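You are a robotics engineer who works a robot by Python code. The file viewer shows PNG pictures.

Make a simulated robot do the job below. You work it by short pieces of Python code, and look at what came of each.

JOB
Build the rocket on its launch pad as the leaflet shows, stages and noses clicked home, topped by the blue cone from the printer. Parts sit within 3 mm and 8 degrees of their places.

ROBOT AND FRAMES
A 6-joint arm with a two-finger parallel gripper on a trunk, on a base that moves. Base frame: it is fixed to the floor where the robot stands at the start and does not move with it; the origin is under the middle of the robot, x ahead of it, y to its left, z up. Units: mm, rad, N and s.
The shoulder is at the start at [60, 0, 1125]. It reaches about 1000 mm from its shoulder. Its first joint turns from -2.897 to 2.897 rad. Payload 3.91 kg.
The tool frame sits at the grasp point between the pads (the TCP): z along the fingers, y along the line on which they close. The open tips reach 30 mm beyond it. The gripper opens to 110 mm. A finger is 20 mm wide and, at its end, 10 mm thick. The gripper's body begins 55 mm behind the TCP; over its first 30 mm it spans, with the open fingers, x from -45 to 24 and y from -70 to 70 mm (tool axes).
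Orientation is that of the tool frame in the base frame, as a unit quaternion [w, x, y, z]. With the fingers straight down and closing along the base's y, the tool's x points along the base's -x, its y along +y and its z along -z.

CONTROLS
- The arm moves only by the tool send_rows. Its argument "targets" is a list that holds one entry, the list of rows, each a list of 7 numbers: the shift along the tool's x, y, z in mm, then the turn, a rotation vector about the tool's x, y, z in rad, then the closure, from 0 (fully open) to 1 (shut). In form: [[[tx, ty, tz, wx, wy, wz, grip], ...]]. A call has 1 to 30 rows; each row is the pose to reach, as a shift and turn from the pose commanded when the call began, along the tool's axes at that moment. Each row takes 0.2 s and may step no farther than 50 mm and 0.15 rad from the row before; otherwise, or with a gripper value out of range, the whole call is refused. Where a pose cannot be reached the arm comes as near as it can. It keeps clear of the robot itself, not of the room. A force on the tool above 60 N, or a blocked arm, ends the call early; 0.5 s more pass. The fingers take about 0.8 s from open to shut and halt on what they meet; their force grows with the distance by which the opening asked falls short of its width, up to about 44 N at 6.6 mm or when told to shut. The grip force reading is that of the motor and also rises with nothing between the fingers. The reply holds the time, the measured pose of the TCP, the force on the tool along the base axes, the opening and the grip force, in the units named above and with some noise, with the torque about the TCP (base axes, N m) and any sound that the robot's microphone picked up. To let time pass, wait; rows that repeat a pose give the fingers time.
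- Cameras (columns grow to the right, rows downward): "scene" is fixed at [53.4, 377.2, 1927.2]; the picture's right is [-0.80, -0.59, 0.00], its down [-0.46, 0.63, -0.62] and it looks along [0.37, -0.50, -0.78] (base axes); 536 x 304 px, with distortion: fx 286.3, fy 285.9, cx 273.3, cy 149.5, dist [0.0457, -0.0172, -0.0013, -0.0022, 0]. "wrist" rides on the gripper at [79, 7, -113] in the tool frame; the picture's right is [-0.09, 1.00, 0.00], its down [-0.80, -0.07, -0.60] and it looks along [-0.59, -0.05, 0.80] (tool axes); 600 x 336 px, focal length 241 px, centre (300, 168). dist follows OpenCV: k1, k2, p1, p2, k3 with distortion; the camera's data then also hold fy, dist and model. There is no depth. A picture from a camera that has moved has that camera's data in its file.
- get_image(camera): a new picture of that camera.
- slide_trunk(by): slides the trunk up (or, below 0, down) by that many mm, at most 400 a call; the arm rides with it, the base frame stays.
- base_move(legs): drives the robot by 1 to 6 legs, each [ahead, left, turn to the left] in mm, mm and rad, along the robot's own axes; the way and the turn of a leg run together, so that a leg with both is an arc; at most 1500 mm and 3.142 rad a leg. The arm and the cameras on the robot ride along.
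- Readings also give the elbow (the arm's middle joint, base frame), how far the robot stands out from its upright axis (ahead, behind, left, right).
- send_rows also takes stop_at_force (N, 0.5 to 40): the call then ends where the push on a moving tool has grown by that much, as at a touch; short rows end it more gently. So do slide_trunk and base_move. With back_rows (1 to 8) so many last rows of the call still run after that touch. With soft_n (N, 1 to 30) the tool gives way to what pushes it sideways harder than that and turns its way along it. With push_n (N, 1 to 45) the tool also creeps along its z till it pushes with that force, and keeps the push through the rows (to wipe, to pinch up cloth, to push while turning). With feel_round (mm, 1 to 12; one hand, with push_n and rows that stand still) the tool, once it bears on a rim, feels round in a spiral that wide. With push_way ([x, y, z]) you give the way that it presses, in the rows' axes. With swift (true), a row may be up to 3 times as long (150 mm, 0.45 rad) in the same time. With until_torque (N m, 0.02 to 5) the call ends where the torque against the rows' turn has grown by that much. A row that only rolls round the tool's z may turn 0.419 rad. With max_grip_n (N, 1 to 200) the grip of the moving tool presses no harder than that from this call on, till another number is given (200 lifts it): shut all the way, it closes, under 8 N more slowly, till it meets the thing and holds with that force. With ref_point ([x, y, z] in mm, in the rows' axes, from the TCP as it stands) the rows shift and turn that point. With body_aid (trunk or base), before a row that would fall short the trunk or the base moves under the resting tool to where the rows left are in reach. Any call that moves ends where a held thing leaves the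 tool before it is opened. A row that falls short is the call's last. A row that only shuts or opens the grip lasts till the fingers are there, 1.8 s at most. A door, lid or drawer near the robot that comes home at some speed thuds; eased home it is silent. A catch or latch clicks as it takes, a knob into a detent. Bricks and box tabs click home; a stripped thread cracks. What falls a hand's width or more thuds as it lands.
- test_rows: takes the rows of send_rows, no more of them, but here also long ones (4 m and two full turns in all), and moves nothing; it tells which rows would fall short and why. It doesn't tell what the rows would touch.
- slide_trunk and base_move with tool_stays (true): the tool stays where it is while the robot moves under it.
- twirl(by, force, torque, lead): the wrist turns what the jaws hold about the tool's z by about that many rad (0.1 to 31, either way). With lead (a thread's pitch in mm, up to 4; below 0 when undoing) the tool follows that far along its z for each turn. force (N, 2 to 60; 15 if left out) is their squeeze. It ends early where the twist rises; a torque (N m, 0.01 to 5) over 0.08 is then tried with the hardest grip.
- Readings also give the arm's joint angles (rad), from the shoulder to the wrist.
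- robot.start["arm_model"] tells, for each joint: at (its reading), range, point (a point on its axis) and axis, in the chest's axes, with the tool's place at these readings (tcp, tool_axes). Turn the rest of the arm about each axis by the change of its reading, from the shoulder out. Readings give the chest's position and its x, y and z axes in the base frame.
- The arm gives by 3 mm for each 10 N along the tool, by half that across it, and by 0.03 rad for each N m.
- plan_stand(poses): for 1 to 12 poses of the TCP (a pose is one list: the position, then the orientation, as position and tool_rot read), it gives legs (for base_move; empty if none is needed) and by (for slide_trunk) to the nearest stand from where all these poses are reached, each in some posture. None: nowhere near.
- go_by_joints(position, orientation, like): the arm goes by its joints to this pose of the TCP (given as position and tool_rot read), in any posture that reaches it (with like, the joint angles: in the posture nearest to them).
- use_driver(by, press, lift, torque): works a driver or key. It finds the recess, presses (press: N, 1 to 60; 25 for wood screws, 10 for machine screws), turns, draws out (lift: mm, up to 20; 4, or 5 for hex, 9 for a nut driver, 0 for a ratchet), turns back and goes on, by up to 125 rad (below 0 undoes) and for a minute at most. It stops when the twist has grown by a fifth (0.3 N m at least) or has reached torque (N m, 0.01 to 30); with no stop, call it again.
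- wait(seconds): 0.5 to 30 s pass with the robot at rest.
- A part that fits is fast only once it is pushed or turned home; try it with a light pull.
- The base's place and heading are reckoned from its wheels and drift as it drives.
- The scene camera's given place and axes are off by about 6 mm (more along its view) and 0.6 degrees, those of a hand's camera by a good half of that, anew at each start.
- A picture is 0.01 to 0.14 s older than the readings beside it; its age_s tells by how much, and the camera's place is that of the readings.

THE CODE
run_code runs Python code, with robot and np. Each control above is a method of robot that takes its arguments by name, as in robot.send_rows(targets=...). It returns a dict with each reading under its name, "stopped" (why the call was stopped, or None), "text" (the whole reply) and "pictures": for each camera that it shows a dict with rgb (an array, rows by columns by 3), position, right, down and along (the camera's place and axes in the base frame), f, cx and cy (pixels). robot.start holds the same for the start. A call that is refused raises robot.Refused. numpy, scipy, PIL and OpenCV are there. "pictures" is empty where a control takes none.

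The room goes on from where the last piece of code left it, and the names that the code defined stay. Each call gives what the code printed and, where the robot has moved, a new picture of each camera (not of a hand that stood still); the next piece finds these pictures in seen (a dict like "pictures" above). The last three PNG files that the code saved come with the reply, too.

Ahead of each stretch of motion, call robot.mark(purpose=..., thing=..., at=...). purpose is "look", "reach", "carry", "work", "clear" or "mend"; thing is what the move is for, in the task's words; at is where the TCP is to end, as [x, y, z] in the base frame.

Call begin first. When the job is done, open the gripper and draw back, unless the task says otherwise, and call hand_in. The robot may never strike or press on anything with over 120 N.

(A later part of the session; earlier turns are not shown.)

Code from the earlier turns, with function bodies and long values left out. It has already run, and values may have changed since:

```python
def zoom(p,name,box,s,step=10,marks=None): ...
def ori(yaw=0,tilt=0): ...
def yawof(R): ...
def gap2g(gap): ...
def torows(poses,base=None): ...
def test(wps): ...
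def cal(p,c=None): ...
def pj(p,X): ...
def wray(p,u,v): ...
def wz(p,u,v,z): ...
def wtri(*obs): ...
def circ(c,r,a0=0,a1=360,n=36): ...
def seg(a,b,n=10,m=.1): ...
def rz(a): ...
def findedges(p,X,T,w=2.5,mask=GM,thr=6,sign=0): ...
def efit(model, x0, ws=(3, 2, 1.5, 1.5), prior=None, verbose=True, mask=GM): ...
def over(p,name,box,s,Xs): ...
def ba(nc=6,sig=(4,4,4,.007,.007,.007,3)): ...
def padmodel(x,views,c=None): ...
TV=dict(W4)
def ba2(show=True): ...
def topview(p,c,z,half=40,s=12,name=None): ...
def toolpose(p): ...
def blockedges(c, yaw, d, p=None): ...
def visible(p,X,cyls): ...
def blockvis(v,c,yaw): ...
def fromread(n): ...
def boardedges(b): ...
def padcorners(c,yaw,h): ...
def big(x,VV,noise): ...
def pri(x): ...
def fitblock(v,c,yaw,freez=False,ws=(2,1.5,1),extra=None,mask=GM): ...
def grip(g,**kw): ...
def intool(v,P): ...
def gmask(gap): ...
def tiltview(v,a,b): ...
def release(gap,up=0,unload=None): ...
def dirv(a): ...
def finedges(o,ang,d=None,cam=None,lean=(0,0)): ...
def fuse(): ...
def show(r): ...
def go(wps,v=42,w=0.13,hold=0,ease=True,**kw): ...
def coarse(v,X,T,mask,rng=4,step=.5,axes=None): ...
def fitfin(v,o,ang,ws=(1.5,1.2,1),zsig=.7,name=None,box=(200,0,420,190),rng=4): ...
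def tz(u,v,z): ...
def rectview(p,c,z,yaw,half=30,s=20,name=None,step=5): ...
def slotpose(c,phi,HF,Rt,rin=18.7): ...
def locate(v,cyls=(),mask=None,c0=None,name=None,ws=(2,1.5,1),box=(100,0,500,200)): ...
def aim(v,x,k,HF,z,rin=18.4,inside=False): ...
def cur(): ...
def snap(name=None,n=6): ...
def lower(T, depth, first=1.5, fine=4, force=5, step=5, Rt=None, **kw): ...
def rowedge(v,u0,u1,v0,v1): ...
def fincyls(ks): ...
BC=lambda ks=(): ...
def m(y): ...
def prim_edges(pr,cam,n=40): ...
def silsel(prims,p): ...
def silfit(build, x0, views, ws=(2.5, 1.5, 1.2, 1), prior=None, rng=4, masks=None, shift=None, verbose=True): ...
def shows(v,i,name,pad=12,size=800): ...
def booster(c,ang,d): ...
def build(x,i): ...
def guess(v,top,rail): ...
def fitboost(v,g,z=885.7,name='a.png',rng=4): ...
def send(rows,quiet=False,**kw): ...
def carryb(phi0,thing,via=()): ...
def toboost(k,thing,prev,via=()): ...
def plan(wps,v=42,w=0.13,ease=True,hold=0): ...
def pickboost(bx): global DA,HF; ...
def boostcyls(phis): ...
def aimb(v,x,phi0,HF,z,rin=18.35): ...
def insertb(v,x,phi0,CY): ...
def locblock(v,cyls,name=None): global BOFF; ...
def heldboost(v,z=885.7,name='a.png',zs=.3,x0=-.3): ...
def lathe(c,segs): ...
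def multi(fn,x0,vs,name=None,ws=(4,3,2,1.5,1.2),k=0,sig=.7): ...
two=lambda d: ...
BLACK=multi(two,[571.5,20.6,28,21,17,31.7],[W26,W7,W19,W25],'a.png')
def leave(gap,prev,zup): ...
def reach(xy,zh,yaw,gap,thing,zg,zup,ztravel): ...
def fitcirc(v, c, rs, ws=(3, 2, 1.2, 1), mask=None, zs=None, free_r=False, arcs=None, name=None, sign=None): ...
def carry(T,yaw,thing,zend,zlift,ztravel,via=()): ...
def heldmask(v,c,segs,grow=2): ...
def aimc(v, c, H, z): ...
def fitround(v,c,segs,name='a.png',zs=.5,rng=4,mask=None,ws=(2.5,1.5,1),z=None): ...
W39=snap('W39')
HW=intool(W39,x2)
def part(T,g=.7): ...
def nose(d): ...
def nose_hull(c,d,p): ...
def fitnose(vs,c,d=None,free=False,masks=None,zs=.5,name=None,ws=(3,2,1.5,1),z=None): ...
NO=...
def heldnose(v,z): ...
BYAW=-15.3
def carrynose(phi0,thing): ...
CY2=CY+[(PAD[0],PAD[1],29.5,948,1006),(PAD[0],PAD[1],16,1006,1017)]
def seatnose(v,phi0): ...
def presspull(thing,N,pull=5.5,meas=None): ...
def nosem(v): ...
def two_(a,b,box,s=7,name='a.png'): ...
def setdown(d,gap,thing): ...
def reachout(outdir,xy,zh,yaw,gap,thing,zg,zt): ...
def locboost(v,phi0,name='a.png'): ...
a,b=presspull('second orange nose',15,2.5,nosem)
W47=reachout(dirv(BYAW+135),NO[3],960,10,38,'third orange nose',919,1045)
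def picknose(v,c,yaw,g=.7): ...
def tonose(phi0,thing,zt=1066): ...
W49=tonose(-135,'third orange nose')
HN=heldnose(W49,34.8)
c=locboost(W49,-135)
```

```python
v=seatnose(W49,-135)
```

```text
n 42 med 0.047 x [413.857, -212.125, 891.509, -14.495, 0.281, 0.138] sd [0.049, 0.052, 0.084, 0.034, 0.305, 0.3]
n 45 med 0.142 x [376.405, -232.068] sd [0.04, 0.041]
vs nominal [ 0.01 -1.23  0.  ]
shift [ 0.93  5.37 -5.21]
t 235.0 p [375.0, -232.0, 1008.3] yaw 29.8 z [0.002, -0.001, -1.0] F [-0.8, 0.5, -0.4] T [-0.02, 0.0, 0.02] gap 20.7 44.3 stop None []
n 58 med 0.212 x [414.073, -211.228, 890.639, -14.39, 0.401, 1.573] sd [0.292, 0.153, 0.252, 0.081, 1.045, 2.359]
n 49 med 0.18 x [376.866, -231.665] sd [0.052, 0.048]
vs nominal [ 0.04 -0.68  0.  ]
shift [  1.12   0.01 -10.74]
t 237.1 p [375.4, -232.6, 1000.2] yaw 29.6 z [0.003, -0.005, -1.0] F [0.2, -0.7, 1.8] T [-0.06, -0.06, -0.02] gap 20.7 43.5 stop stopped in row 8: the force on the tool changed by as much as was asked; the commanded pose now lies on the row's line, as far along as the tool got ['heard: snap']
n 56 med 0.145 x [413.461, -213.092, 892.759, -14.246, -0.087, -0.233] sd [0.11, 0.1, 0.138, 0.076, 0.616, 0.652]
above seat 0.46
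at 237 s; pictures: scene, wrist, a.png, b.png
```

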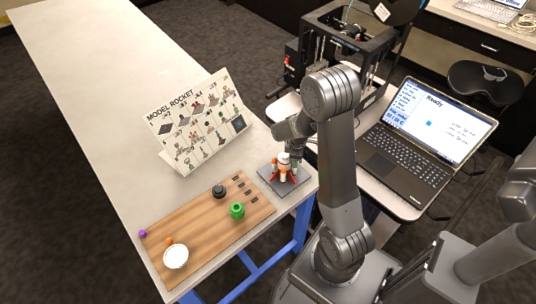

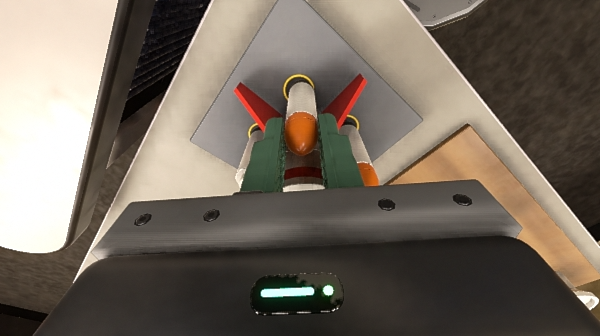

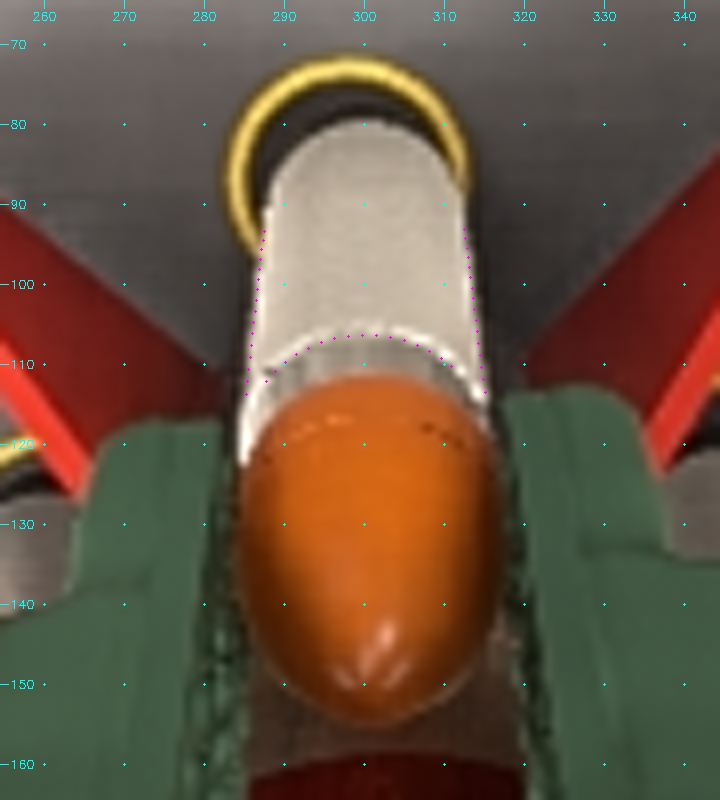

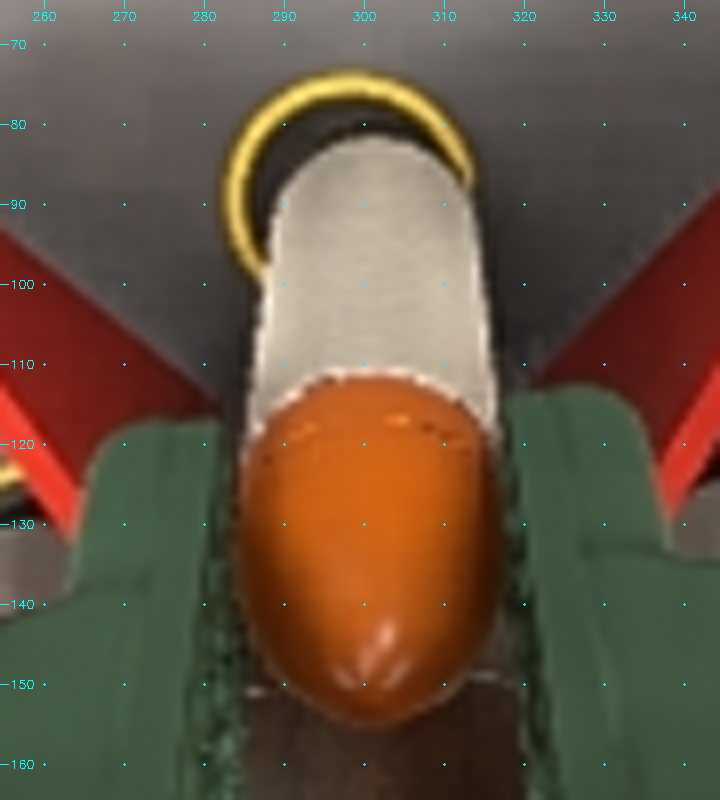

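```python
a,b=presspull('third orange nose',15,2.5,nosem); two_(a,b,(255,65,345,165))
```

```text
t 238.2 p [374.9, -232.3, 999.1] yaw 29.7 z [0.006, -0.002, -1.0] F [-1.6, -2.4, 14.9] T [-0.03, -0.07, -0.04] gap 20.7 44.1 stop None ['mean force: [-1.02, -1.3, 12.24]']
n 56 med 0.076 x [413.441, -212.533, 892.225, -14.506, 0.329, -0.1] sd [0.05, 0.046, 0.067, 0.027, 0.341, 0.329]
t 239.5 p [375.3, -232.4, 1001.3] yaw 29.7 z [0.001, -0.002, -1.0] F [0.3, -0.8, -0.8] T [-0.11, -0.02, 0.01] gap 20.7 43.9 stop None ['mean force: [0.6, -0.99, -1.56]']
n 55 med 0.121 x [413.411, -213.119, 892.401, -14.381, 0.244, -0.034] sd [0.081, 0.076, 0.111, 0.054, 0.535, 0.523]
height pressed -0.09 pulled 1.93
at 240 s; pictures: scene, wrist, a.png
```

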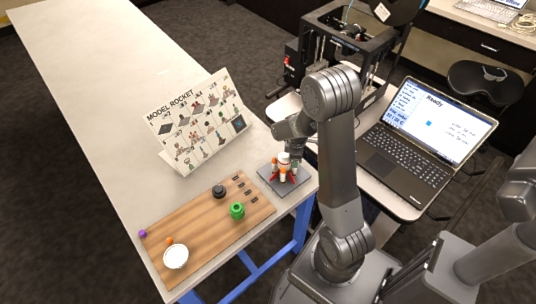

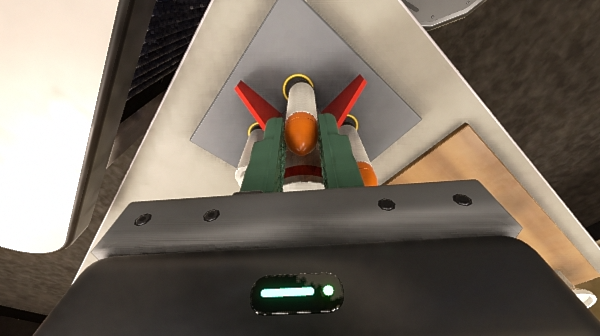

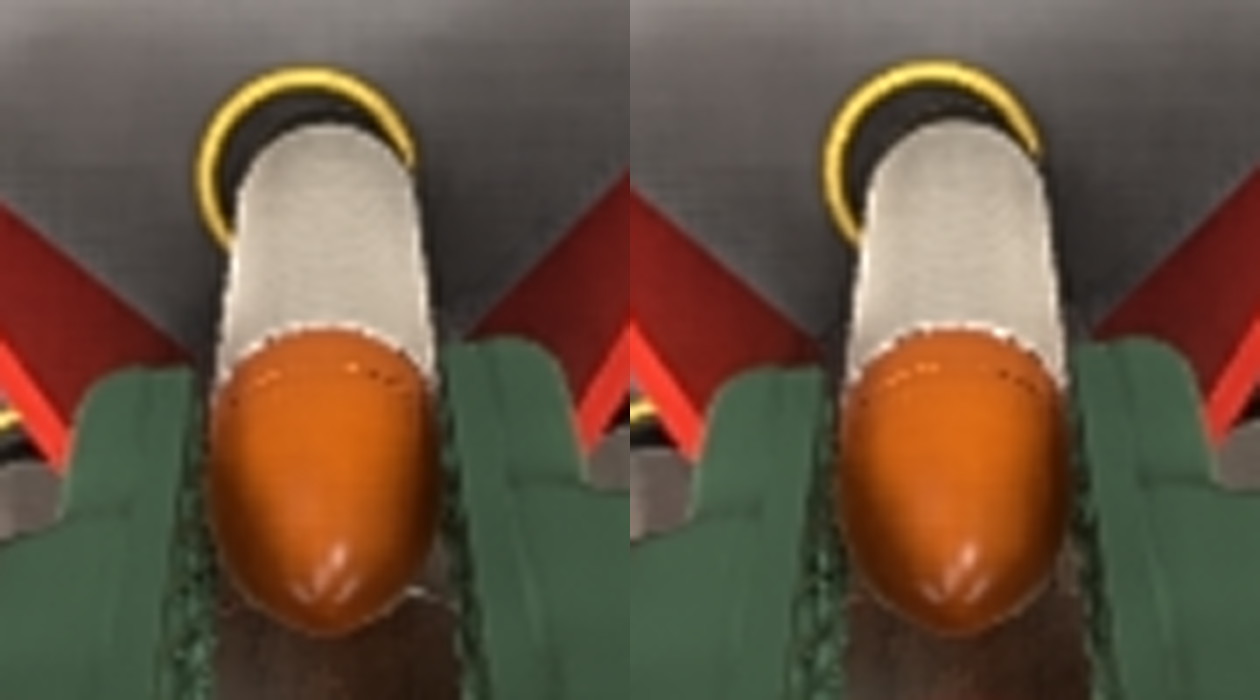

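```python
r=send([[0,-1,0,0,0,0,1],[0,-1.8,.5,0,0,0,1],[0,-1.8,1.8,0,0,0,1],[0,-1.8,1.8,0,0,0,1]])
c_=snap(); two_(b,c_,(225,60,375,165),4)
```

```text
t 240.4 p [376.8, -232.4, 1000.9] yaw 29.8 z [-0.0, 0.001, -1.0] F [-0.3, 0.0, 0.8] T [-0.03, 0.0, 0.01] gap 20.7 44.3 stop None []
at 240 s; pictures: scene, wrist, a.png
```

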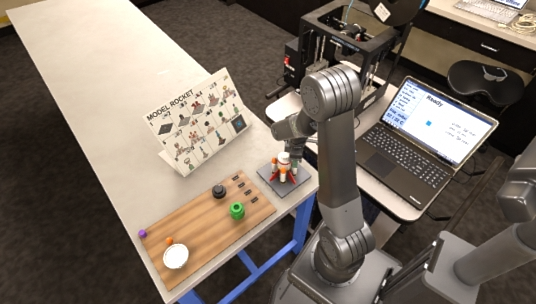

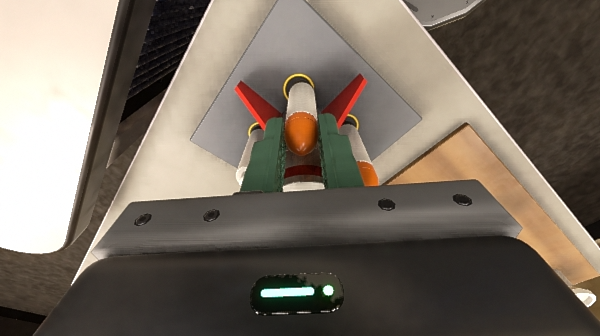

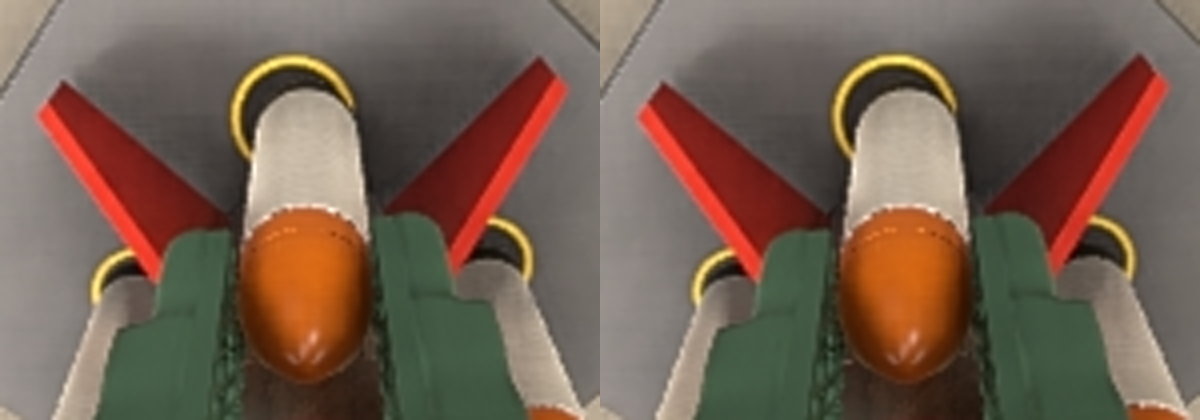

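```python
leave(30,'third orange nose',1060)
p0,Rc=cur(); xy=NO[4]; d=xy-p0[:2]; d/=np.linalg.norm(d); out=dirv(BYAW-135); Rt=ori(100)
robot.mark(purpose='reach',thing='fourth orange nose',at=[xy[0],xy[1],919])
go([([p0[0],p0[1],p0[2]+32],),([*(p0[:2]+out*4),1058],),([*(p0[:2]+out*4+d*30),1066],),([*(p0[:2]+d*130),1060],ori(45)),([*(xy-20*d),1005],Rt,gap2g(38)),([xy[0],xy[1],960],Rt)],v=46,w=.14)
W50=snap('W50')
W51,HN=picknose(W50,NO[4],100); print(W51['tcp'][2]-885.5)
```

```text
t 241.2 p [377.0, -232.3, 1000.4] yaw 29.8 z [-0.0, 0.002, -1.0] F [-0.3, -0.4, -0.1] T [0.01, -0.01, 0.0] gap 29.8 0.0 stop None ['mean force: [-0.05, 0.06, -0.07]']
t 245.6 p [578.5, 271.2, 960.7] yaw 99.9 z [-0.001, 0.0, -1.0] F [1.3, -0.8, 0.3] T [0.0, -0.01, 0.02] gap 37.9 0.2 stop None []
nose [577.19, 272.74, 884.63, 10.83, 7.98, 29.78, 0.61] med 0.12
t 247.7 p [577.8, 272.0, 918.5] yaw 99.9 z [-0.003, 0.002, -1.0] F [1.0, 1.1, -0.3] T [-0.01, 0.01, 0.0] gap 37.9 0.1 stop None []
t 248.5 p [578.0, 272.1, 918.5] yaw 99.9 z [-0.004, 0.0, -1.0] F [-0.1, -0.1, 0.5] T [-0.02, 0.0, 0.0] gap 20.8 43.7 stop None ['mean force: [0.23, 0.2, -0.03]']
nose [577.58, 274.38, 882.87, 10.83, 7.98, 29.78, 0.61] med 0.08
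fit held [-2.25 -0.12 35.59]
32.9586058350983
at 249 s; pictures: scene, wrist, b.png, c.png
```

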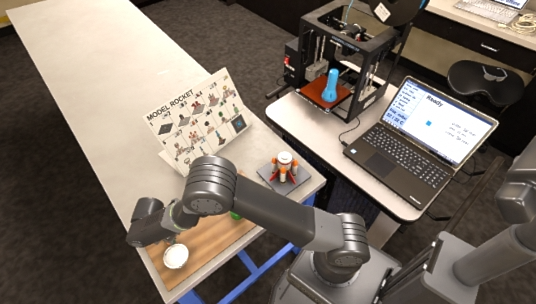

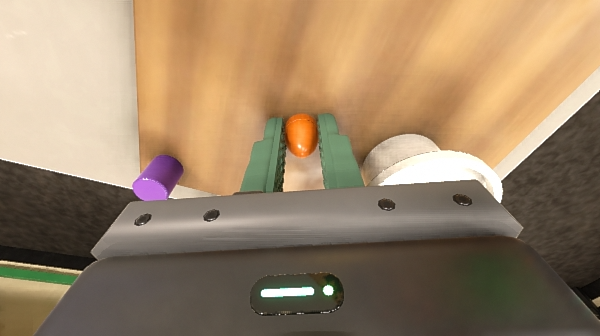

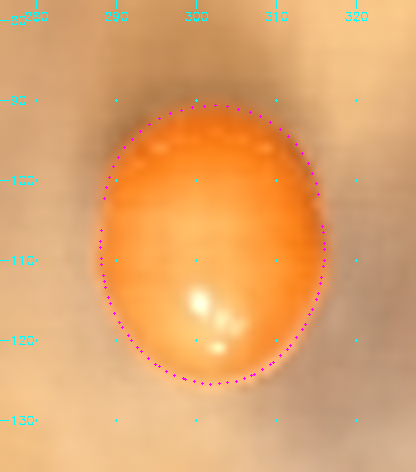

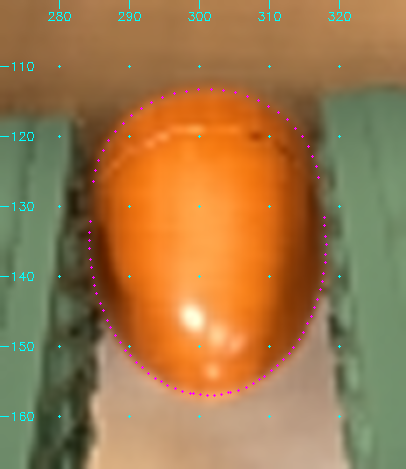

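```python
HN=np.array([-1.3,0,33.6]); PAD=np.array([413.0,-212.4,891.5])
W52=tonose(-45,'fourth orange nose'); HN=heldnose(W52,33.6); c=locboost(W52,-45); T=aimc(W52,c,HN,10)
```

```text
t 252.6 p [434.8, -253.8, 1011.7] yaw 119.5 z [0.001, 0.0, -1.0] F [0.1, 0.0, -0.8] T [-0.02, -0.01, -0.01] gap 20.5 44.0 stop None []
row 113.52 held [-1.59  0.   33.6 ]
n 61 med 0.154 x [412.62, -211.788, 891.725, -14.247, -0.681, -0.089] sd [0.099, 0.144, 0.166, 0.051, 0.916, 0.66]
n 44 med 0.194 x [433.216, -249.088] sd [0.057, 0.072]
vs nominal [ 0.2  -0.59  0.  ]
shift [-0.79  3.33 -4.24]
at 253 s; pictures: scene, wrist, a.png
```

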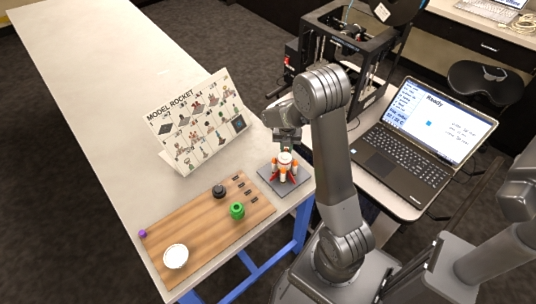

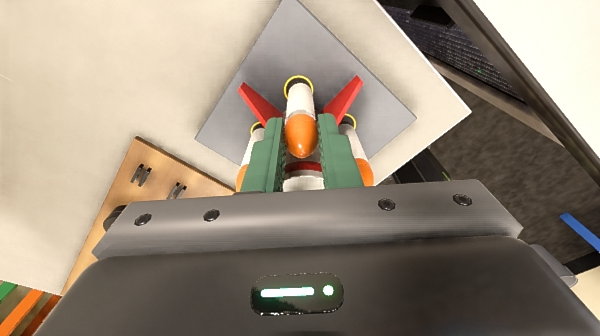

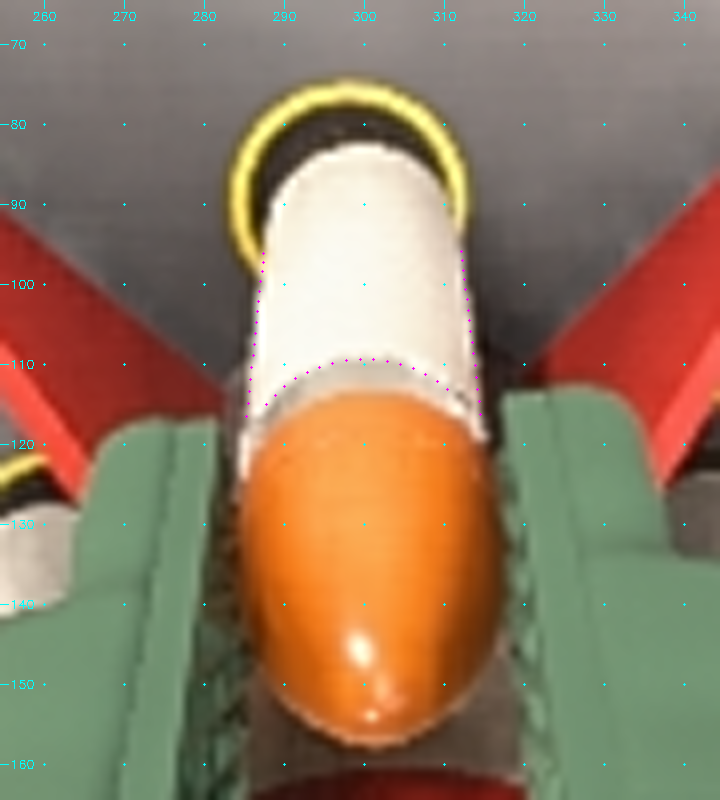

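```python
v=seatnose(W52,-45)
```

```text
n 61 med 0.154 x [412.62, -211.788, 891.725, -14.247, -0.681, -0.089] sd [0.099, 0.144, 0.166, 0.051, 0.916, 0.66]
n 44 med 0.194 x [433.216, -249.088] sd [0.057, 0.072]
vs nominal [ 0.2  -0.59  0.  ]
shift [-0.79  3.33 -4.24]
t 254.1 p [433.7, -248.7, 1008.6] yaw 119.6 z [-0.0, 0.001, -1.0] F [-0.3, -0.4, 0.0] T [-0.01, -0.01, 0.01] gap 20.5 43.6 stop None []
n 59 med 0.158 x [411.402, -210.819, 891.888, -14.166, -0.347, -0.399] sd [0.11, 0.128, 0.163, 0.057, 0.763, 0.756]
n 48 med 0.212 x [431.987, -248.131] sd [0.063, 0.075]
vs nominal [ 0.21 -0.61  0.  ]
shift [ -0.87  -0.82 -10.99]
t 256.4 p [433.4, -249.4, 997.8] yaw 119.5 z [-0.001, 0.002, -1.0] F [-0.2, -0.1, 0.8] T [-0.03, 0.02, 0.03] gap 20.8 44.2 stop stopped in row 8: the force on the tool changed by as much as was asked; the commanded pose now lies on the row's line, as far along as the tool got ['heard: snap']
n 57 med 0.113 x [411.926, -210.813, 891.452, -14.214, -0.467, -0.178] sd [0.068, 0.095, 0.109, 0.038, 0.58, 0.489]
above seat 0.56
at 256 s; pictures: scene, wrist, a.png, b.png
```

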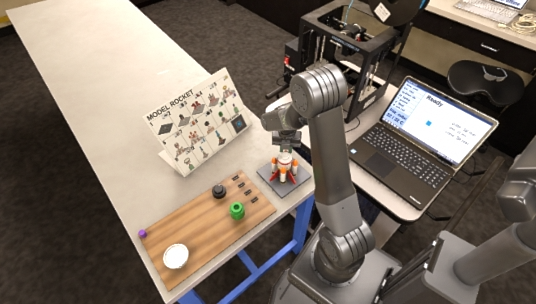

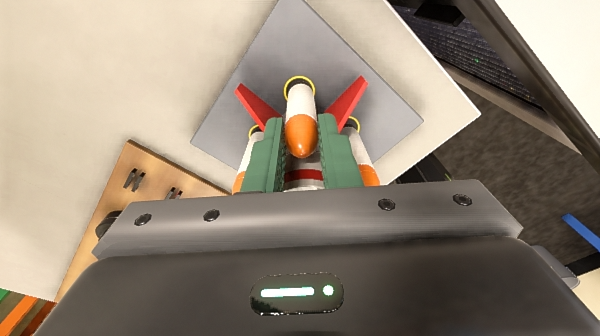

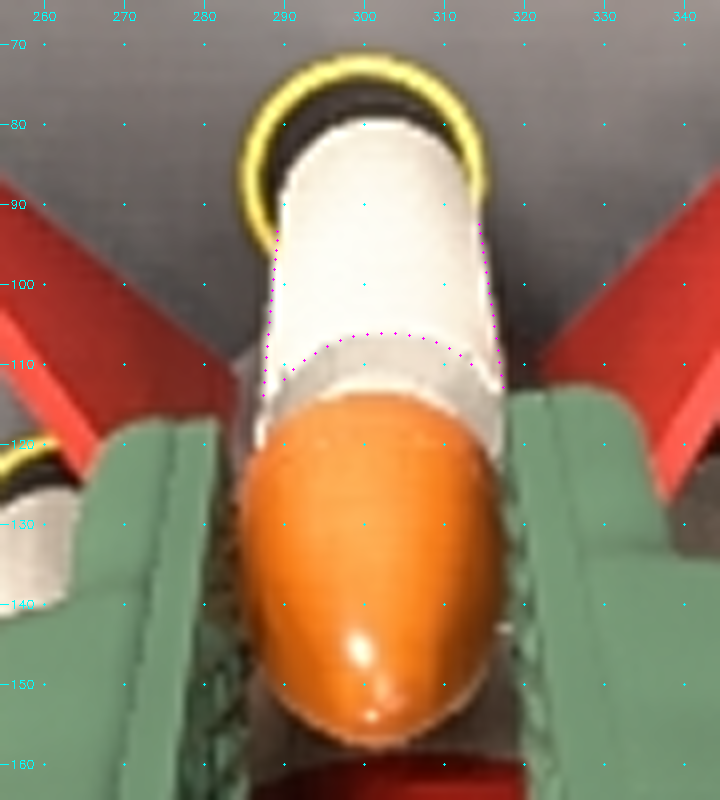

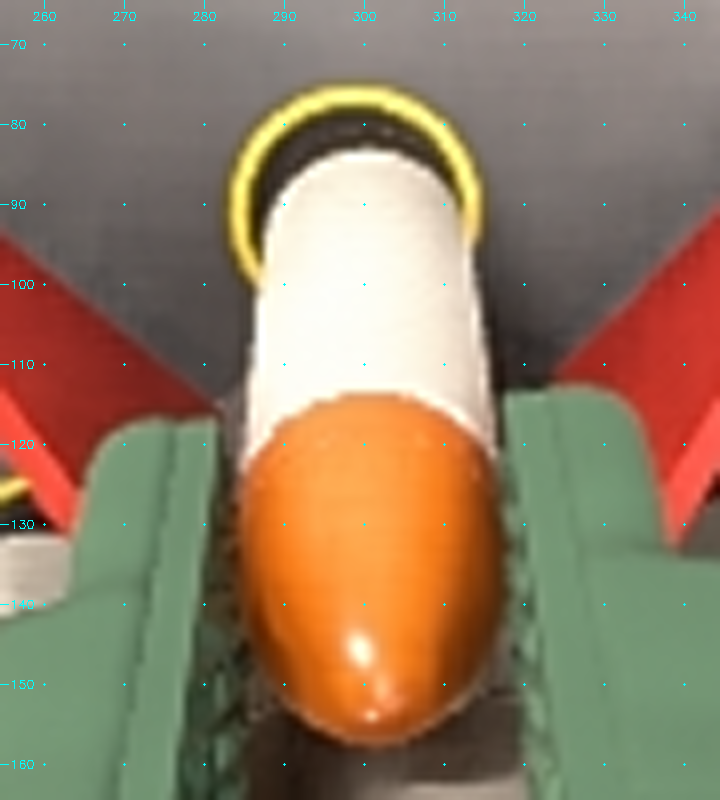

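```python
a,b=presspull('fourth orange nose',15,2.5,nosem); two_(a,b,(255,65,345,165))
```

```text
t 257.5 p [433.7, -249.9, 997.4] yaw 119.5 z [0.001, -0.0, -1.0] F [-0.2, -1.3, 14.6] T [0.04, 0.1, 0.04] gap 20.8 43.8 stop None ['mean force: [0.08, -1.76, 13.23]']
n 56 med 0.161 x [411.86, -210.892, 891.384, -14.213, -0.542, -0.109] sd [0.097, 0.142, 0.158, 0.056, 0.872, 0.69]
t 258.8 p [433.1, -249.4, 998.7] yaw 119.5 z [0.001, 0.001, -1.0] F [0.7, -0.4, -1.7] T [-0.04, -0.02, -0.03] gap 20.8 43.6 stop None ['mean force: [0.44, -0.31, -1.01]']
n 57 med 0.164 x [412.172, -210.619, 890.725, -14.207, -0.612, -0.17] sd [0.1, 0.138, 0.157, 0.057, 0.923, 0.706]
height pressed 0.24 pulled 2.2
at 259 s; pictures: scene, wrist, a.png
```

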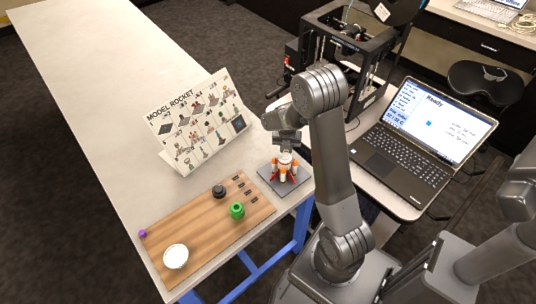

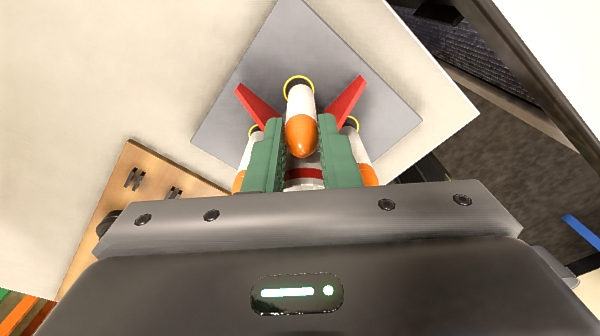

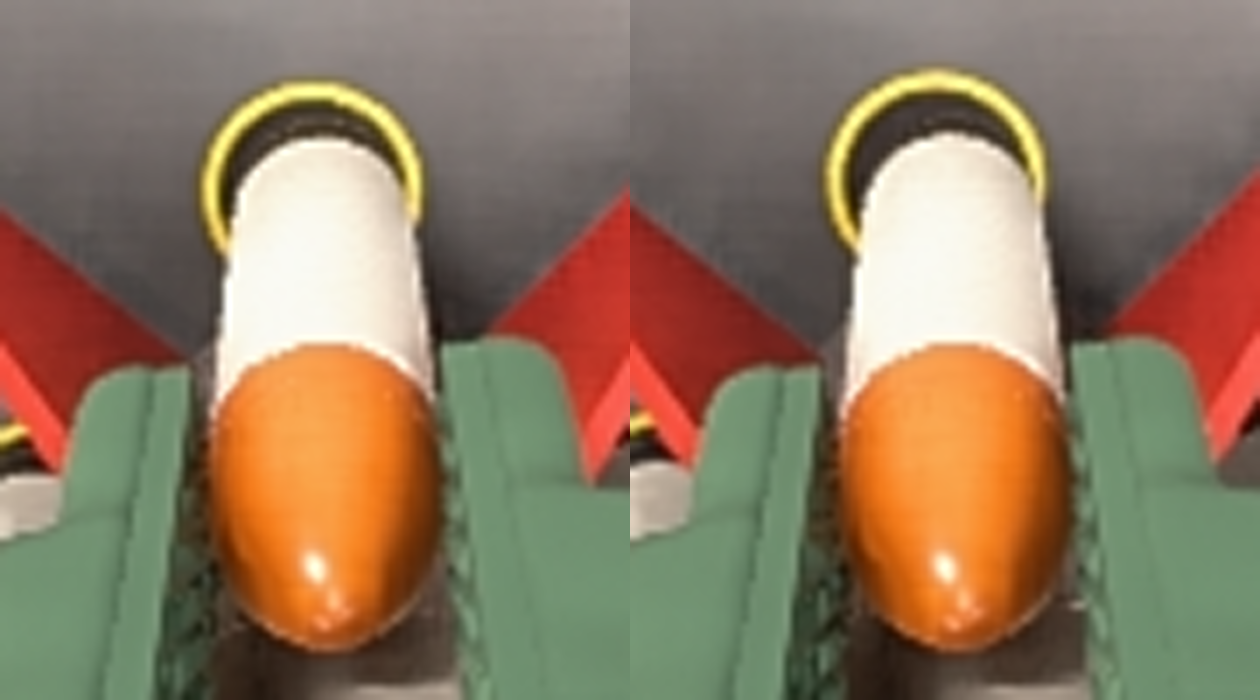

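```python
p0,_=cur(); robot.mark(purpose='clear',thing='fourth orange nose',at=[p0[0],p0[1],1060])
send([[0,-1.3,.8,0,0,0,1],[0,-1.3,2,0,0,0,1],[0,-1.3,2,0,0,0,1],[0,-1.3,2,0,0,0,gap2g(30)]])
p0,Rc=cur(); xy=BLACK[:2]; d=xy-p0[:2]; d/=np.linalg.norm(d); out=dirv(BYAW-45); Rt=ori(75.5)
robot.mark(purpose='reach',thing='black stage',at=[xy[0],xy[1],921])
go([([p0[0],p0[1],p0[2]+32],),([*(p0[:2]+out*5),1056],),([*(p0[:2]+out*5+d*30),1064],),([*(p0[:2]+d*120),1056],ori(100),gap2g(72)),([*(xy-20*d),1005],Rt),([xy[0],xy[1],968],Rt)],v=46,w=.14)
W53=snap('W53')
KS=[(27.8,0,27.8,21),(16.5,21,16.5,33)]
x=fitround(W53,xy,KS,rng=5)
```

```text
t 260.3 p [433.5, -250.3, 996.5] yaw 119.9 z [-0.001, 0.0, -1.0] F [-0.7, -0.4, 0.1] T [-0.01, 0.01, -0.01] gap 29.9 0.3 stop None ['mean force: [-0.12, -0.05, 0.21]']
t 263.0 p [571.7, 21.8, 971.7] yaw 75.8 z [0.006, -0.002, -1.0] F [0.8, 0.0, 0.4] T [-0.02, -0.02, 0.0] gap 72.1 0.2 stop None []
n 55 med 0.091 x [573.28, 20.3, 886.57] sd [0.02, 0.04, 0.11]
at 263 s; pictures: scene, wrist, a.png
```

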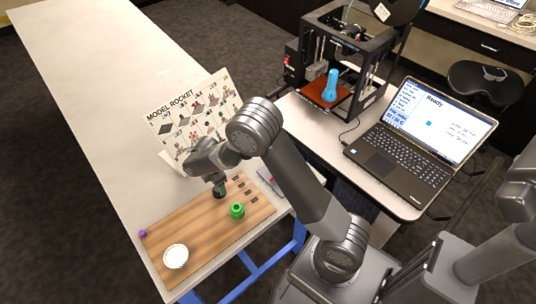

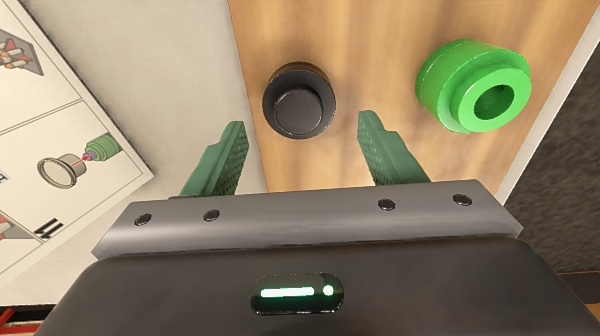

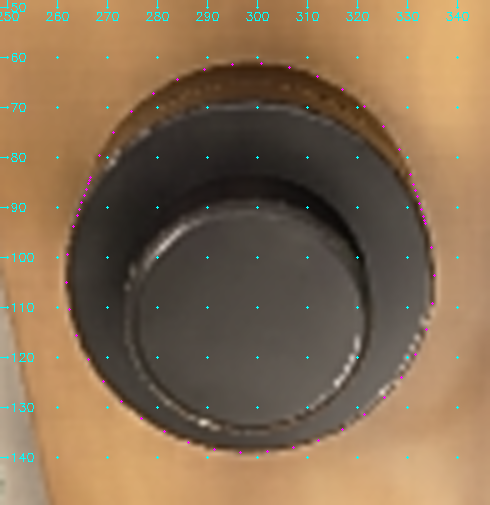

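```python
r=go([(part(np.r_[x[:2],945],.8),ori(75.5)),(part(np.r_[x[:2],x[2]+35.5],.8),)],v=20)
r=grip(1.0)
W54=snap('W54'); x2=fitround(W54,x,KS,rng=2,name='c.png'); HK=intool(W54,x2); print(HK)
# stripe heights of the white stage
for row in(rowedge(W39,297,303,91,97),rowedge(W39,297,303,98,103)):
    o,r_=wray(cal(TV),300,row); t=(HW[0]+28.1-o[0])/r_[0]; print(row,HW[2]-(o+t*r_)[2])
PAD=np.array([412.6,-212.0,891.4])
W55=carry([PAD[0],PAD[1],1022+HK[2]],75.5,'black stage',1006+HK[2],1000,1080)
zoom(W55,'a.png',(220,10,380,180),7)
```

```text
t 265.0 p [572.8, 21.6, 919.5] yaw 75.9 z [0.005, -0.001, -1.0] F [0.1, -0.5, -0.6] T [0.02, 0.01, -0.03] gap 72.1 0.0 stop None []
t 266.4 p [573.1, 20.3, 919.7] yaw 75.8 z [0.001, -0.001, -1.0] F [0.3, -0.5, 0.6] T [0.02, -0.02, 0.03] gap 54.7 43.8 stop None ['mean force: [-0.14, 0.03, 0.06]']
n 31 med 0.071 x [572.97, 19.7, 886.5] sd [0.03, 0.03, 0.07]
[ 0.58  0.02 33.22]
94.4859567618587 33.33436352158848
101.1380838394677 42.72959189185689
t 269.6 p [411.2, -209.2, 1054.0] yaw 75.2 z [-0.001, 0.001, -1.0] F [-0.9, 0.2, 0.2] T [0.04, 0.02, -0.01] gap 54.7 44.3 stop None []
at 270 s; pictures: scene, wrist, c.png, a.png
```

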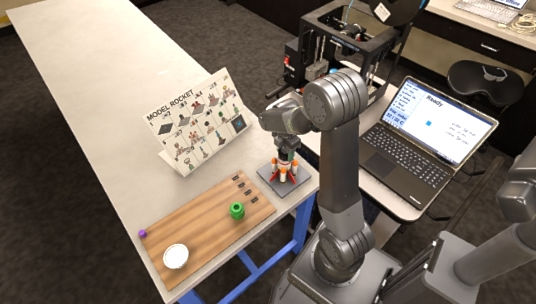

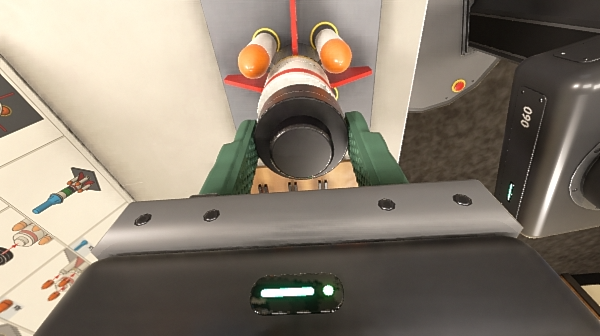

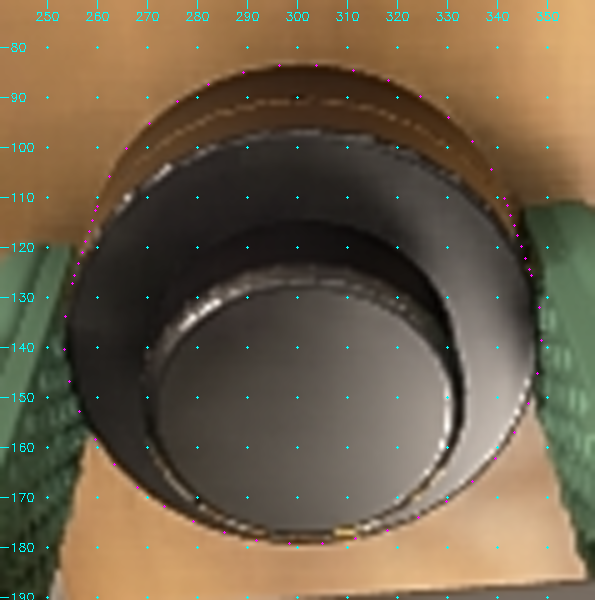

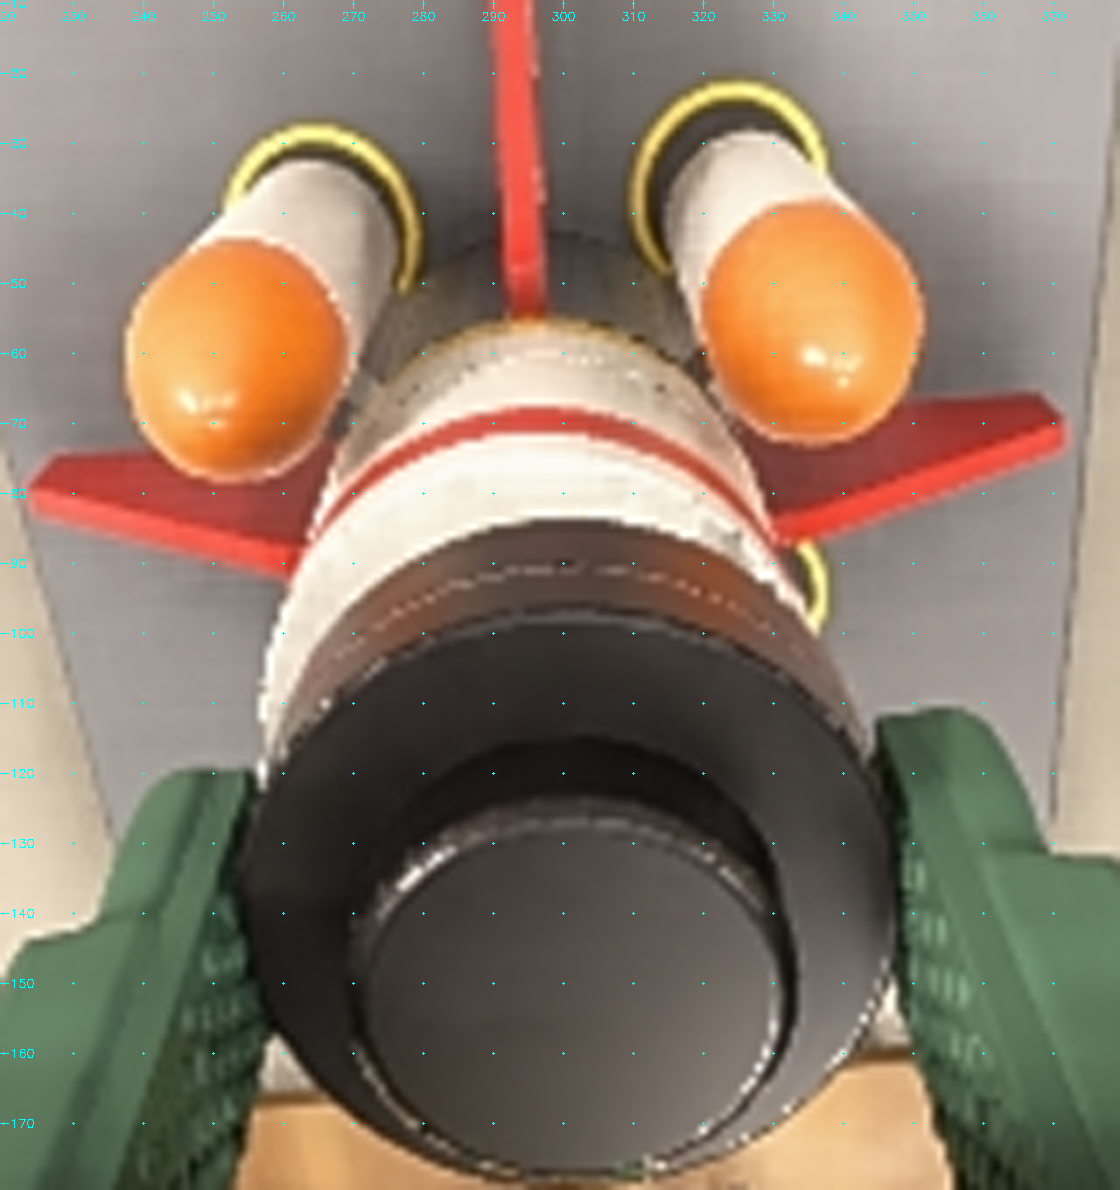

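```python
CY3=CY2+[(*(PAD[:2]+42*dirv(BYAW+a)),11,965,990) for a in(45,135,-45,-135)]
def locstack(v,H,segs,arcs,name='a.png',extra=()):
    M=heldmask(v,H,segs,1.5); x=locate(v,CY3+list(extra),mask=M); p=cal(v); a=yawof(v['R'])+180
    def m(y): return [(p,*circ([y[0],y[1],x[2]+dz],r_,a-sp,a+sp,30)) for r_,dz,sp in arcs]
    X=np.concatenate([q[1] for q in m(x[:2])]);T_=np.concatenate([q[2] for q in m(x[:2])])
    y=efit(m,x[:2],ws=(1.5,1.2,1),mask=M); print('vs pad',(y-x[:2]).round(2))
    if name: over(p,name,(235,20,365,150),7,[q[1] for q in m(y)])
    return np.r_[y,x[2]]
ARW=[(28.1,64.9+33.3,55),(28.1,64.9+42.7,55)]
ZW=64.9+48.6
c=locstack(W55,HK,KS,ARW); T=aimc(W55,c+[0,0,ZW],HK,13)
r=go([(part(T,.7),)],v=2.5,ease=False,stop_at_force=5)
v=snap(); c=locstack(v,HK,KS,ARW); T=aimc(v,c+[0,0,ZW],HK,0)
r=lower(part(T,.85),17,first=.7,force=6,step=3)
v=snap(); c=locstack(v,HK,KS,ARW,'b.png'); T=aimc(v,c+[0,0,ZW],HK,0)
```

```text
n 46 med 0.125 x [413.53, -211.069, 891.697, -14.544, -0.124, 0.311] sd [0.12, 0.142, 0.172, 0.076, 0.567, 0.608]
n 59 med 0.136 x [413.399, -211.325] sd [0.041, 0.026]
vs pad [-0.13 -0.26]
shift [ 2.4  -1.64 -2.55]
t 270.4 p [413.8, -211.3, 1051.6] yaw 75.2 z [-0.002, 0.001, -1.0] F [-0.3, 0.4, -0.3] T [-0.01, 0.04, -0.04] gap 54.7 44.4 stop None []
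n 42 med 0.107 x [414.112, -211.185, 891.856, -14.679, 0.058, 0.205] sd [0.098, 0.118, 0.14, 0.063, 0.478, 0.495]
n 59 med 0.099 x [413.986, -211.593] sd [0.028, 0.018]
vs pad [-0.13 -0.41]
shift [  0.37   0.22 -13.06]
t 272.6 p [413.8, -212.8, 1040.3] yaw 75.3 z [-0.004, 0.003, -1.0] F [-0.9, 1.4, -1.5] T [0.09, 0.06, 0.02] gap 54.7 43.7 stop stopped in row 8: the force on the tool changed by as much as was asked; the commanded pose now lies on the row's line, as far along as the tool got ['heard: snap']
n 40 med 0.077 x [413.24, -212.12, 892.36, -14.666, 0.133, 0.231] sd [0.068, 0.082, 0.088, 0.049, 0.35, 0.361]
n 51 med 0.152 x [413.576, -213.095] sd [0.052, 0.032]
vs pad [ 0.34 -0.97]
shift [ 0.04  0.19 -1.18]
at 273 s; pictures: scene, wrist, a.png, b.png
```

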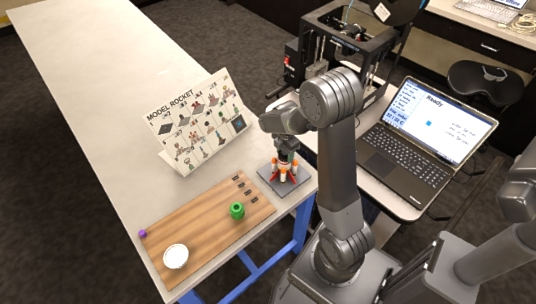

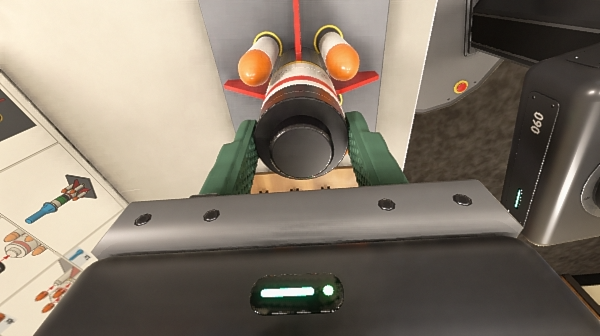

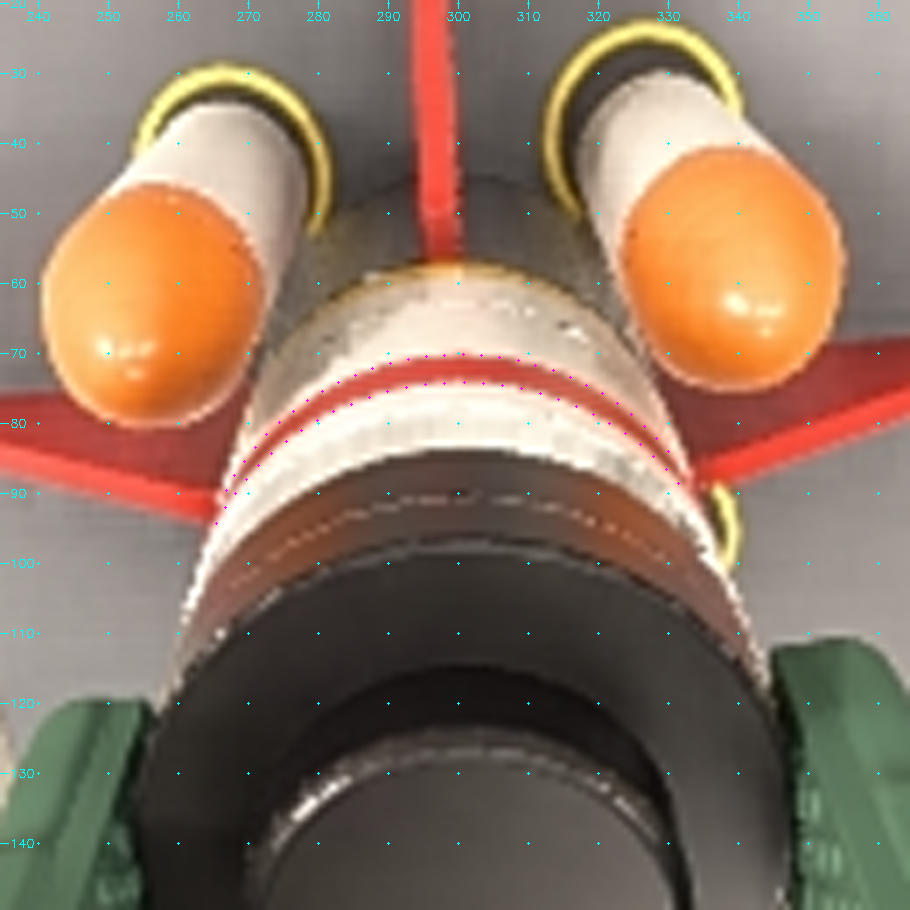

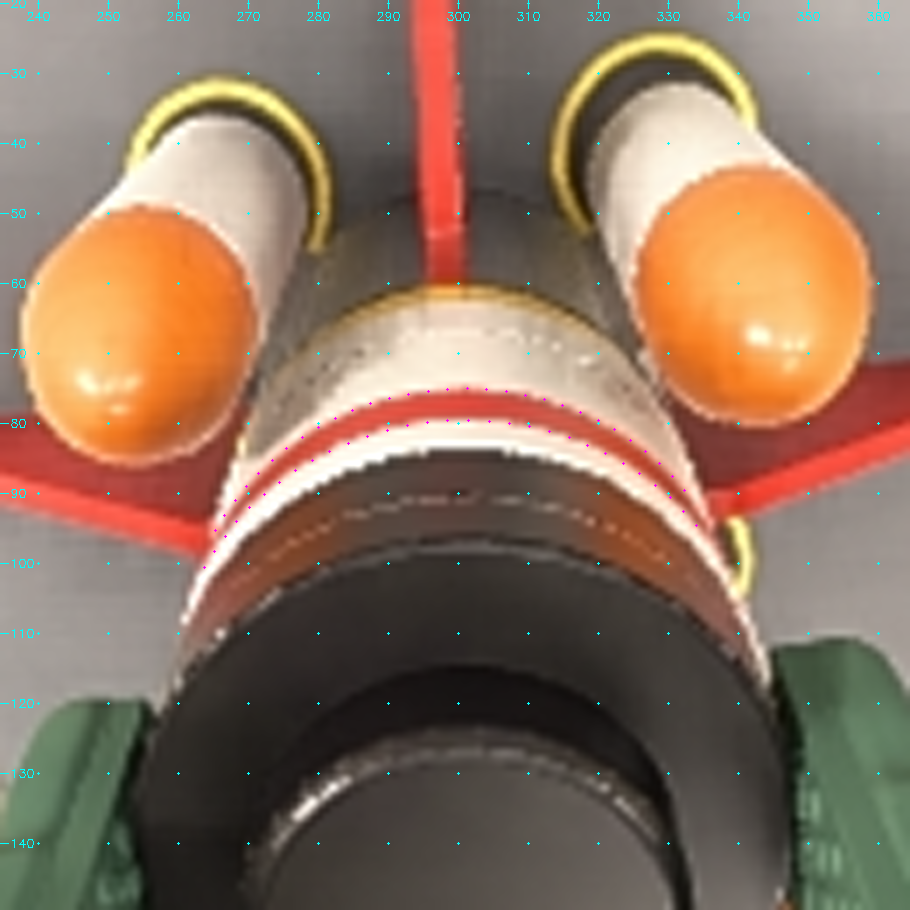

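```python
def stackm(H,segs,zz):
    def f(v): x=locate(v,CY3,mask=heldmask(v,H,segs,1.5)); return v['tcp'][2]-H[2]-x[2]-zz
    return f
a,b=presspull('black stage',22,3,stackm(HK,KS,ZW)); two_(a,b,(230,15,370,125),5)
```

```text
t 273.7 p [413.8, -212.1, 1040.3] yaw 75.2 z [0.002, 0.002, -1.0] F [-0.5, 3.1, 20.1] T [0.12, 0.05, 0.02] gap 54.7 43.8 stop None ['mean force: [-1.65, 2.73, 17.64]']
n 44 med 0.119 x [413.912, -211.602, 892.448, -14.688, 0.104, 0.285] sd [0.107, 0.122, 0.118, 0.064, 0.534, 0.57]
t 275.0 p [414.0, -212.5, 1041.7] yaw 75.3 z [-0.004, 0.008, -1.0] F [-0.2, 1.3, -3.6] T [0.2, 0.07, -0.03] gap 54.7 43.7 stop None ['mean force: [-0.59, 1.99, -3.13]']
n 42 med 0.123 x [413.418, -211.022, 891.757, -14.579, 0.047, 0.302] sd [0.112, 0.129, 0.133, 0.069, 0.549, 0.594]
height pressed 1.09 pulled 3.25
at 275 s; pictures: scene, wrist, a.png
```

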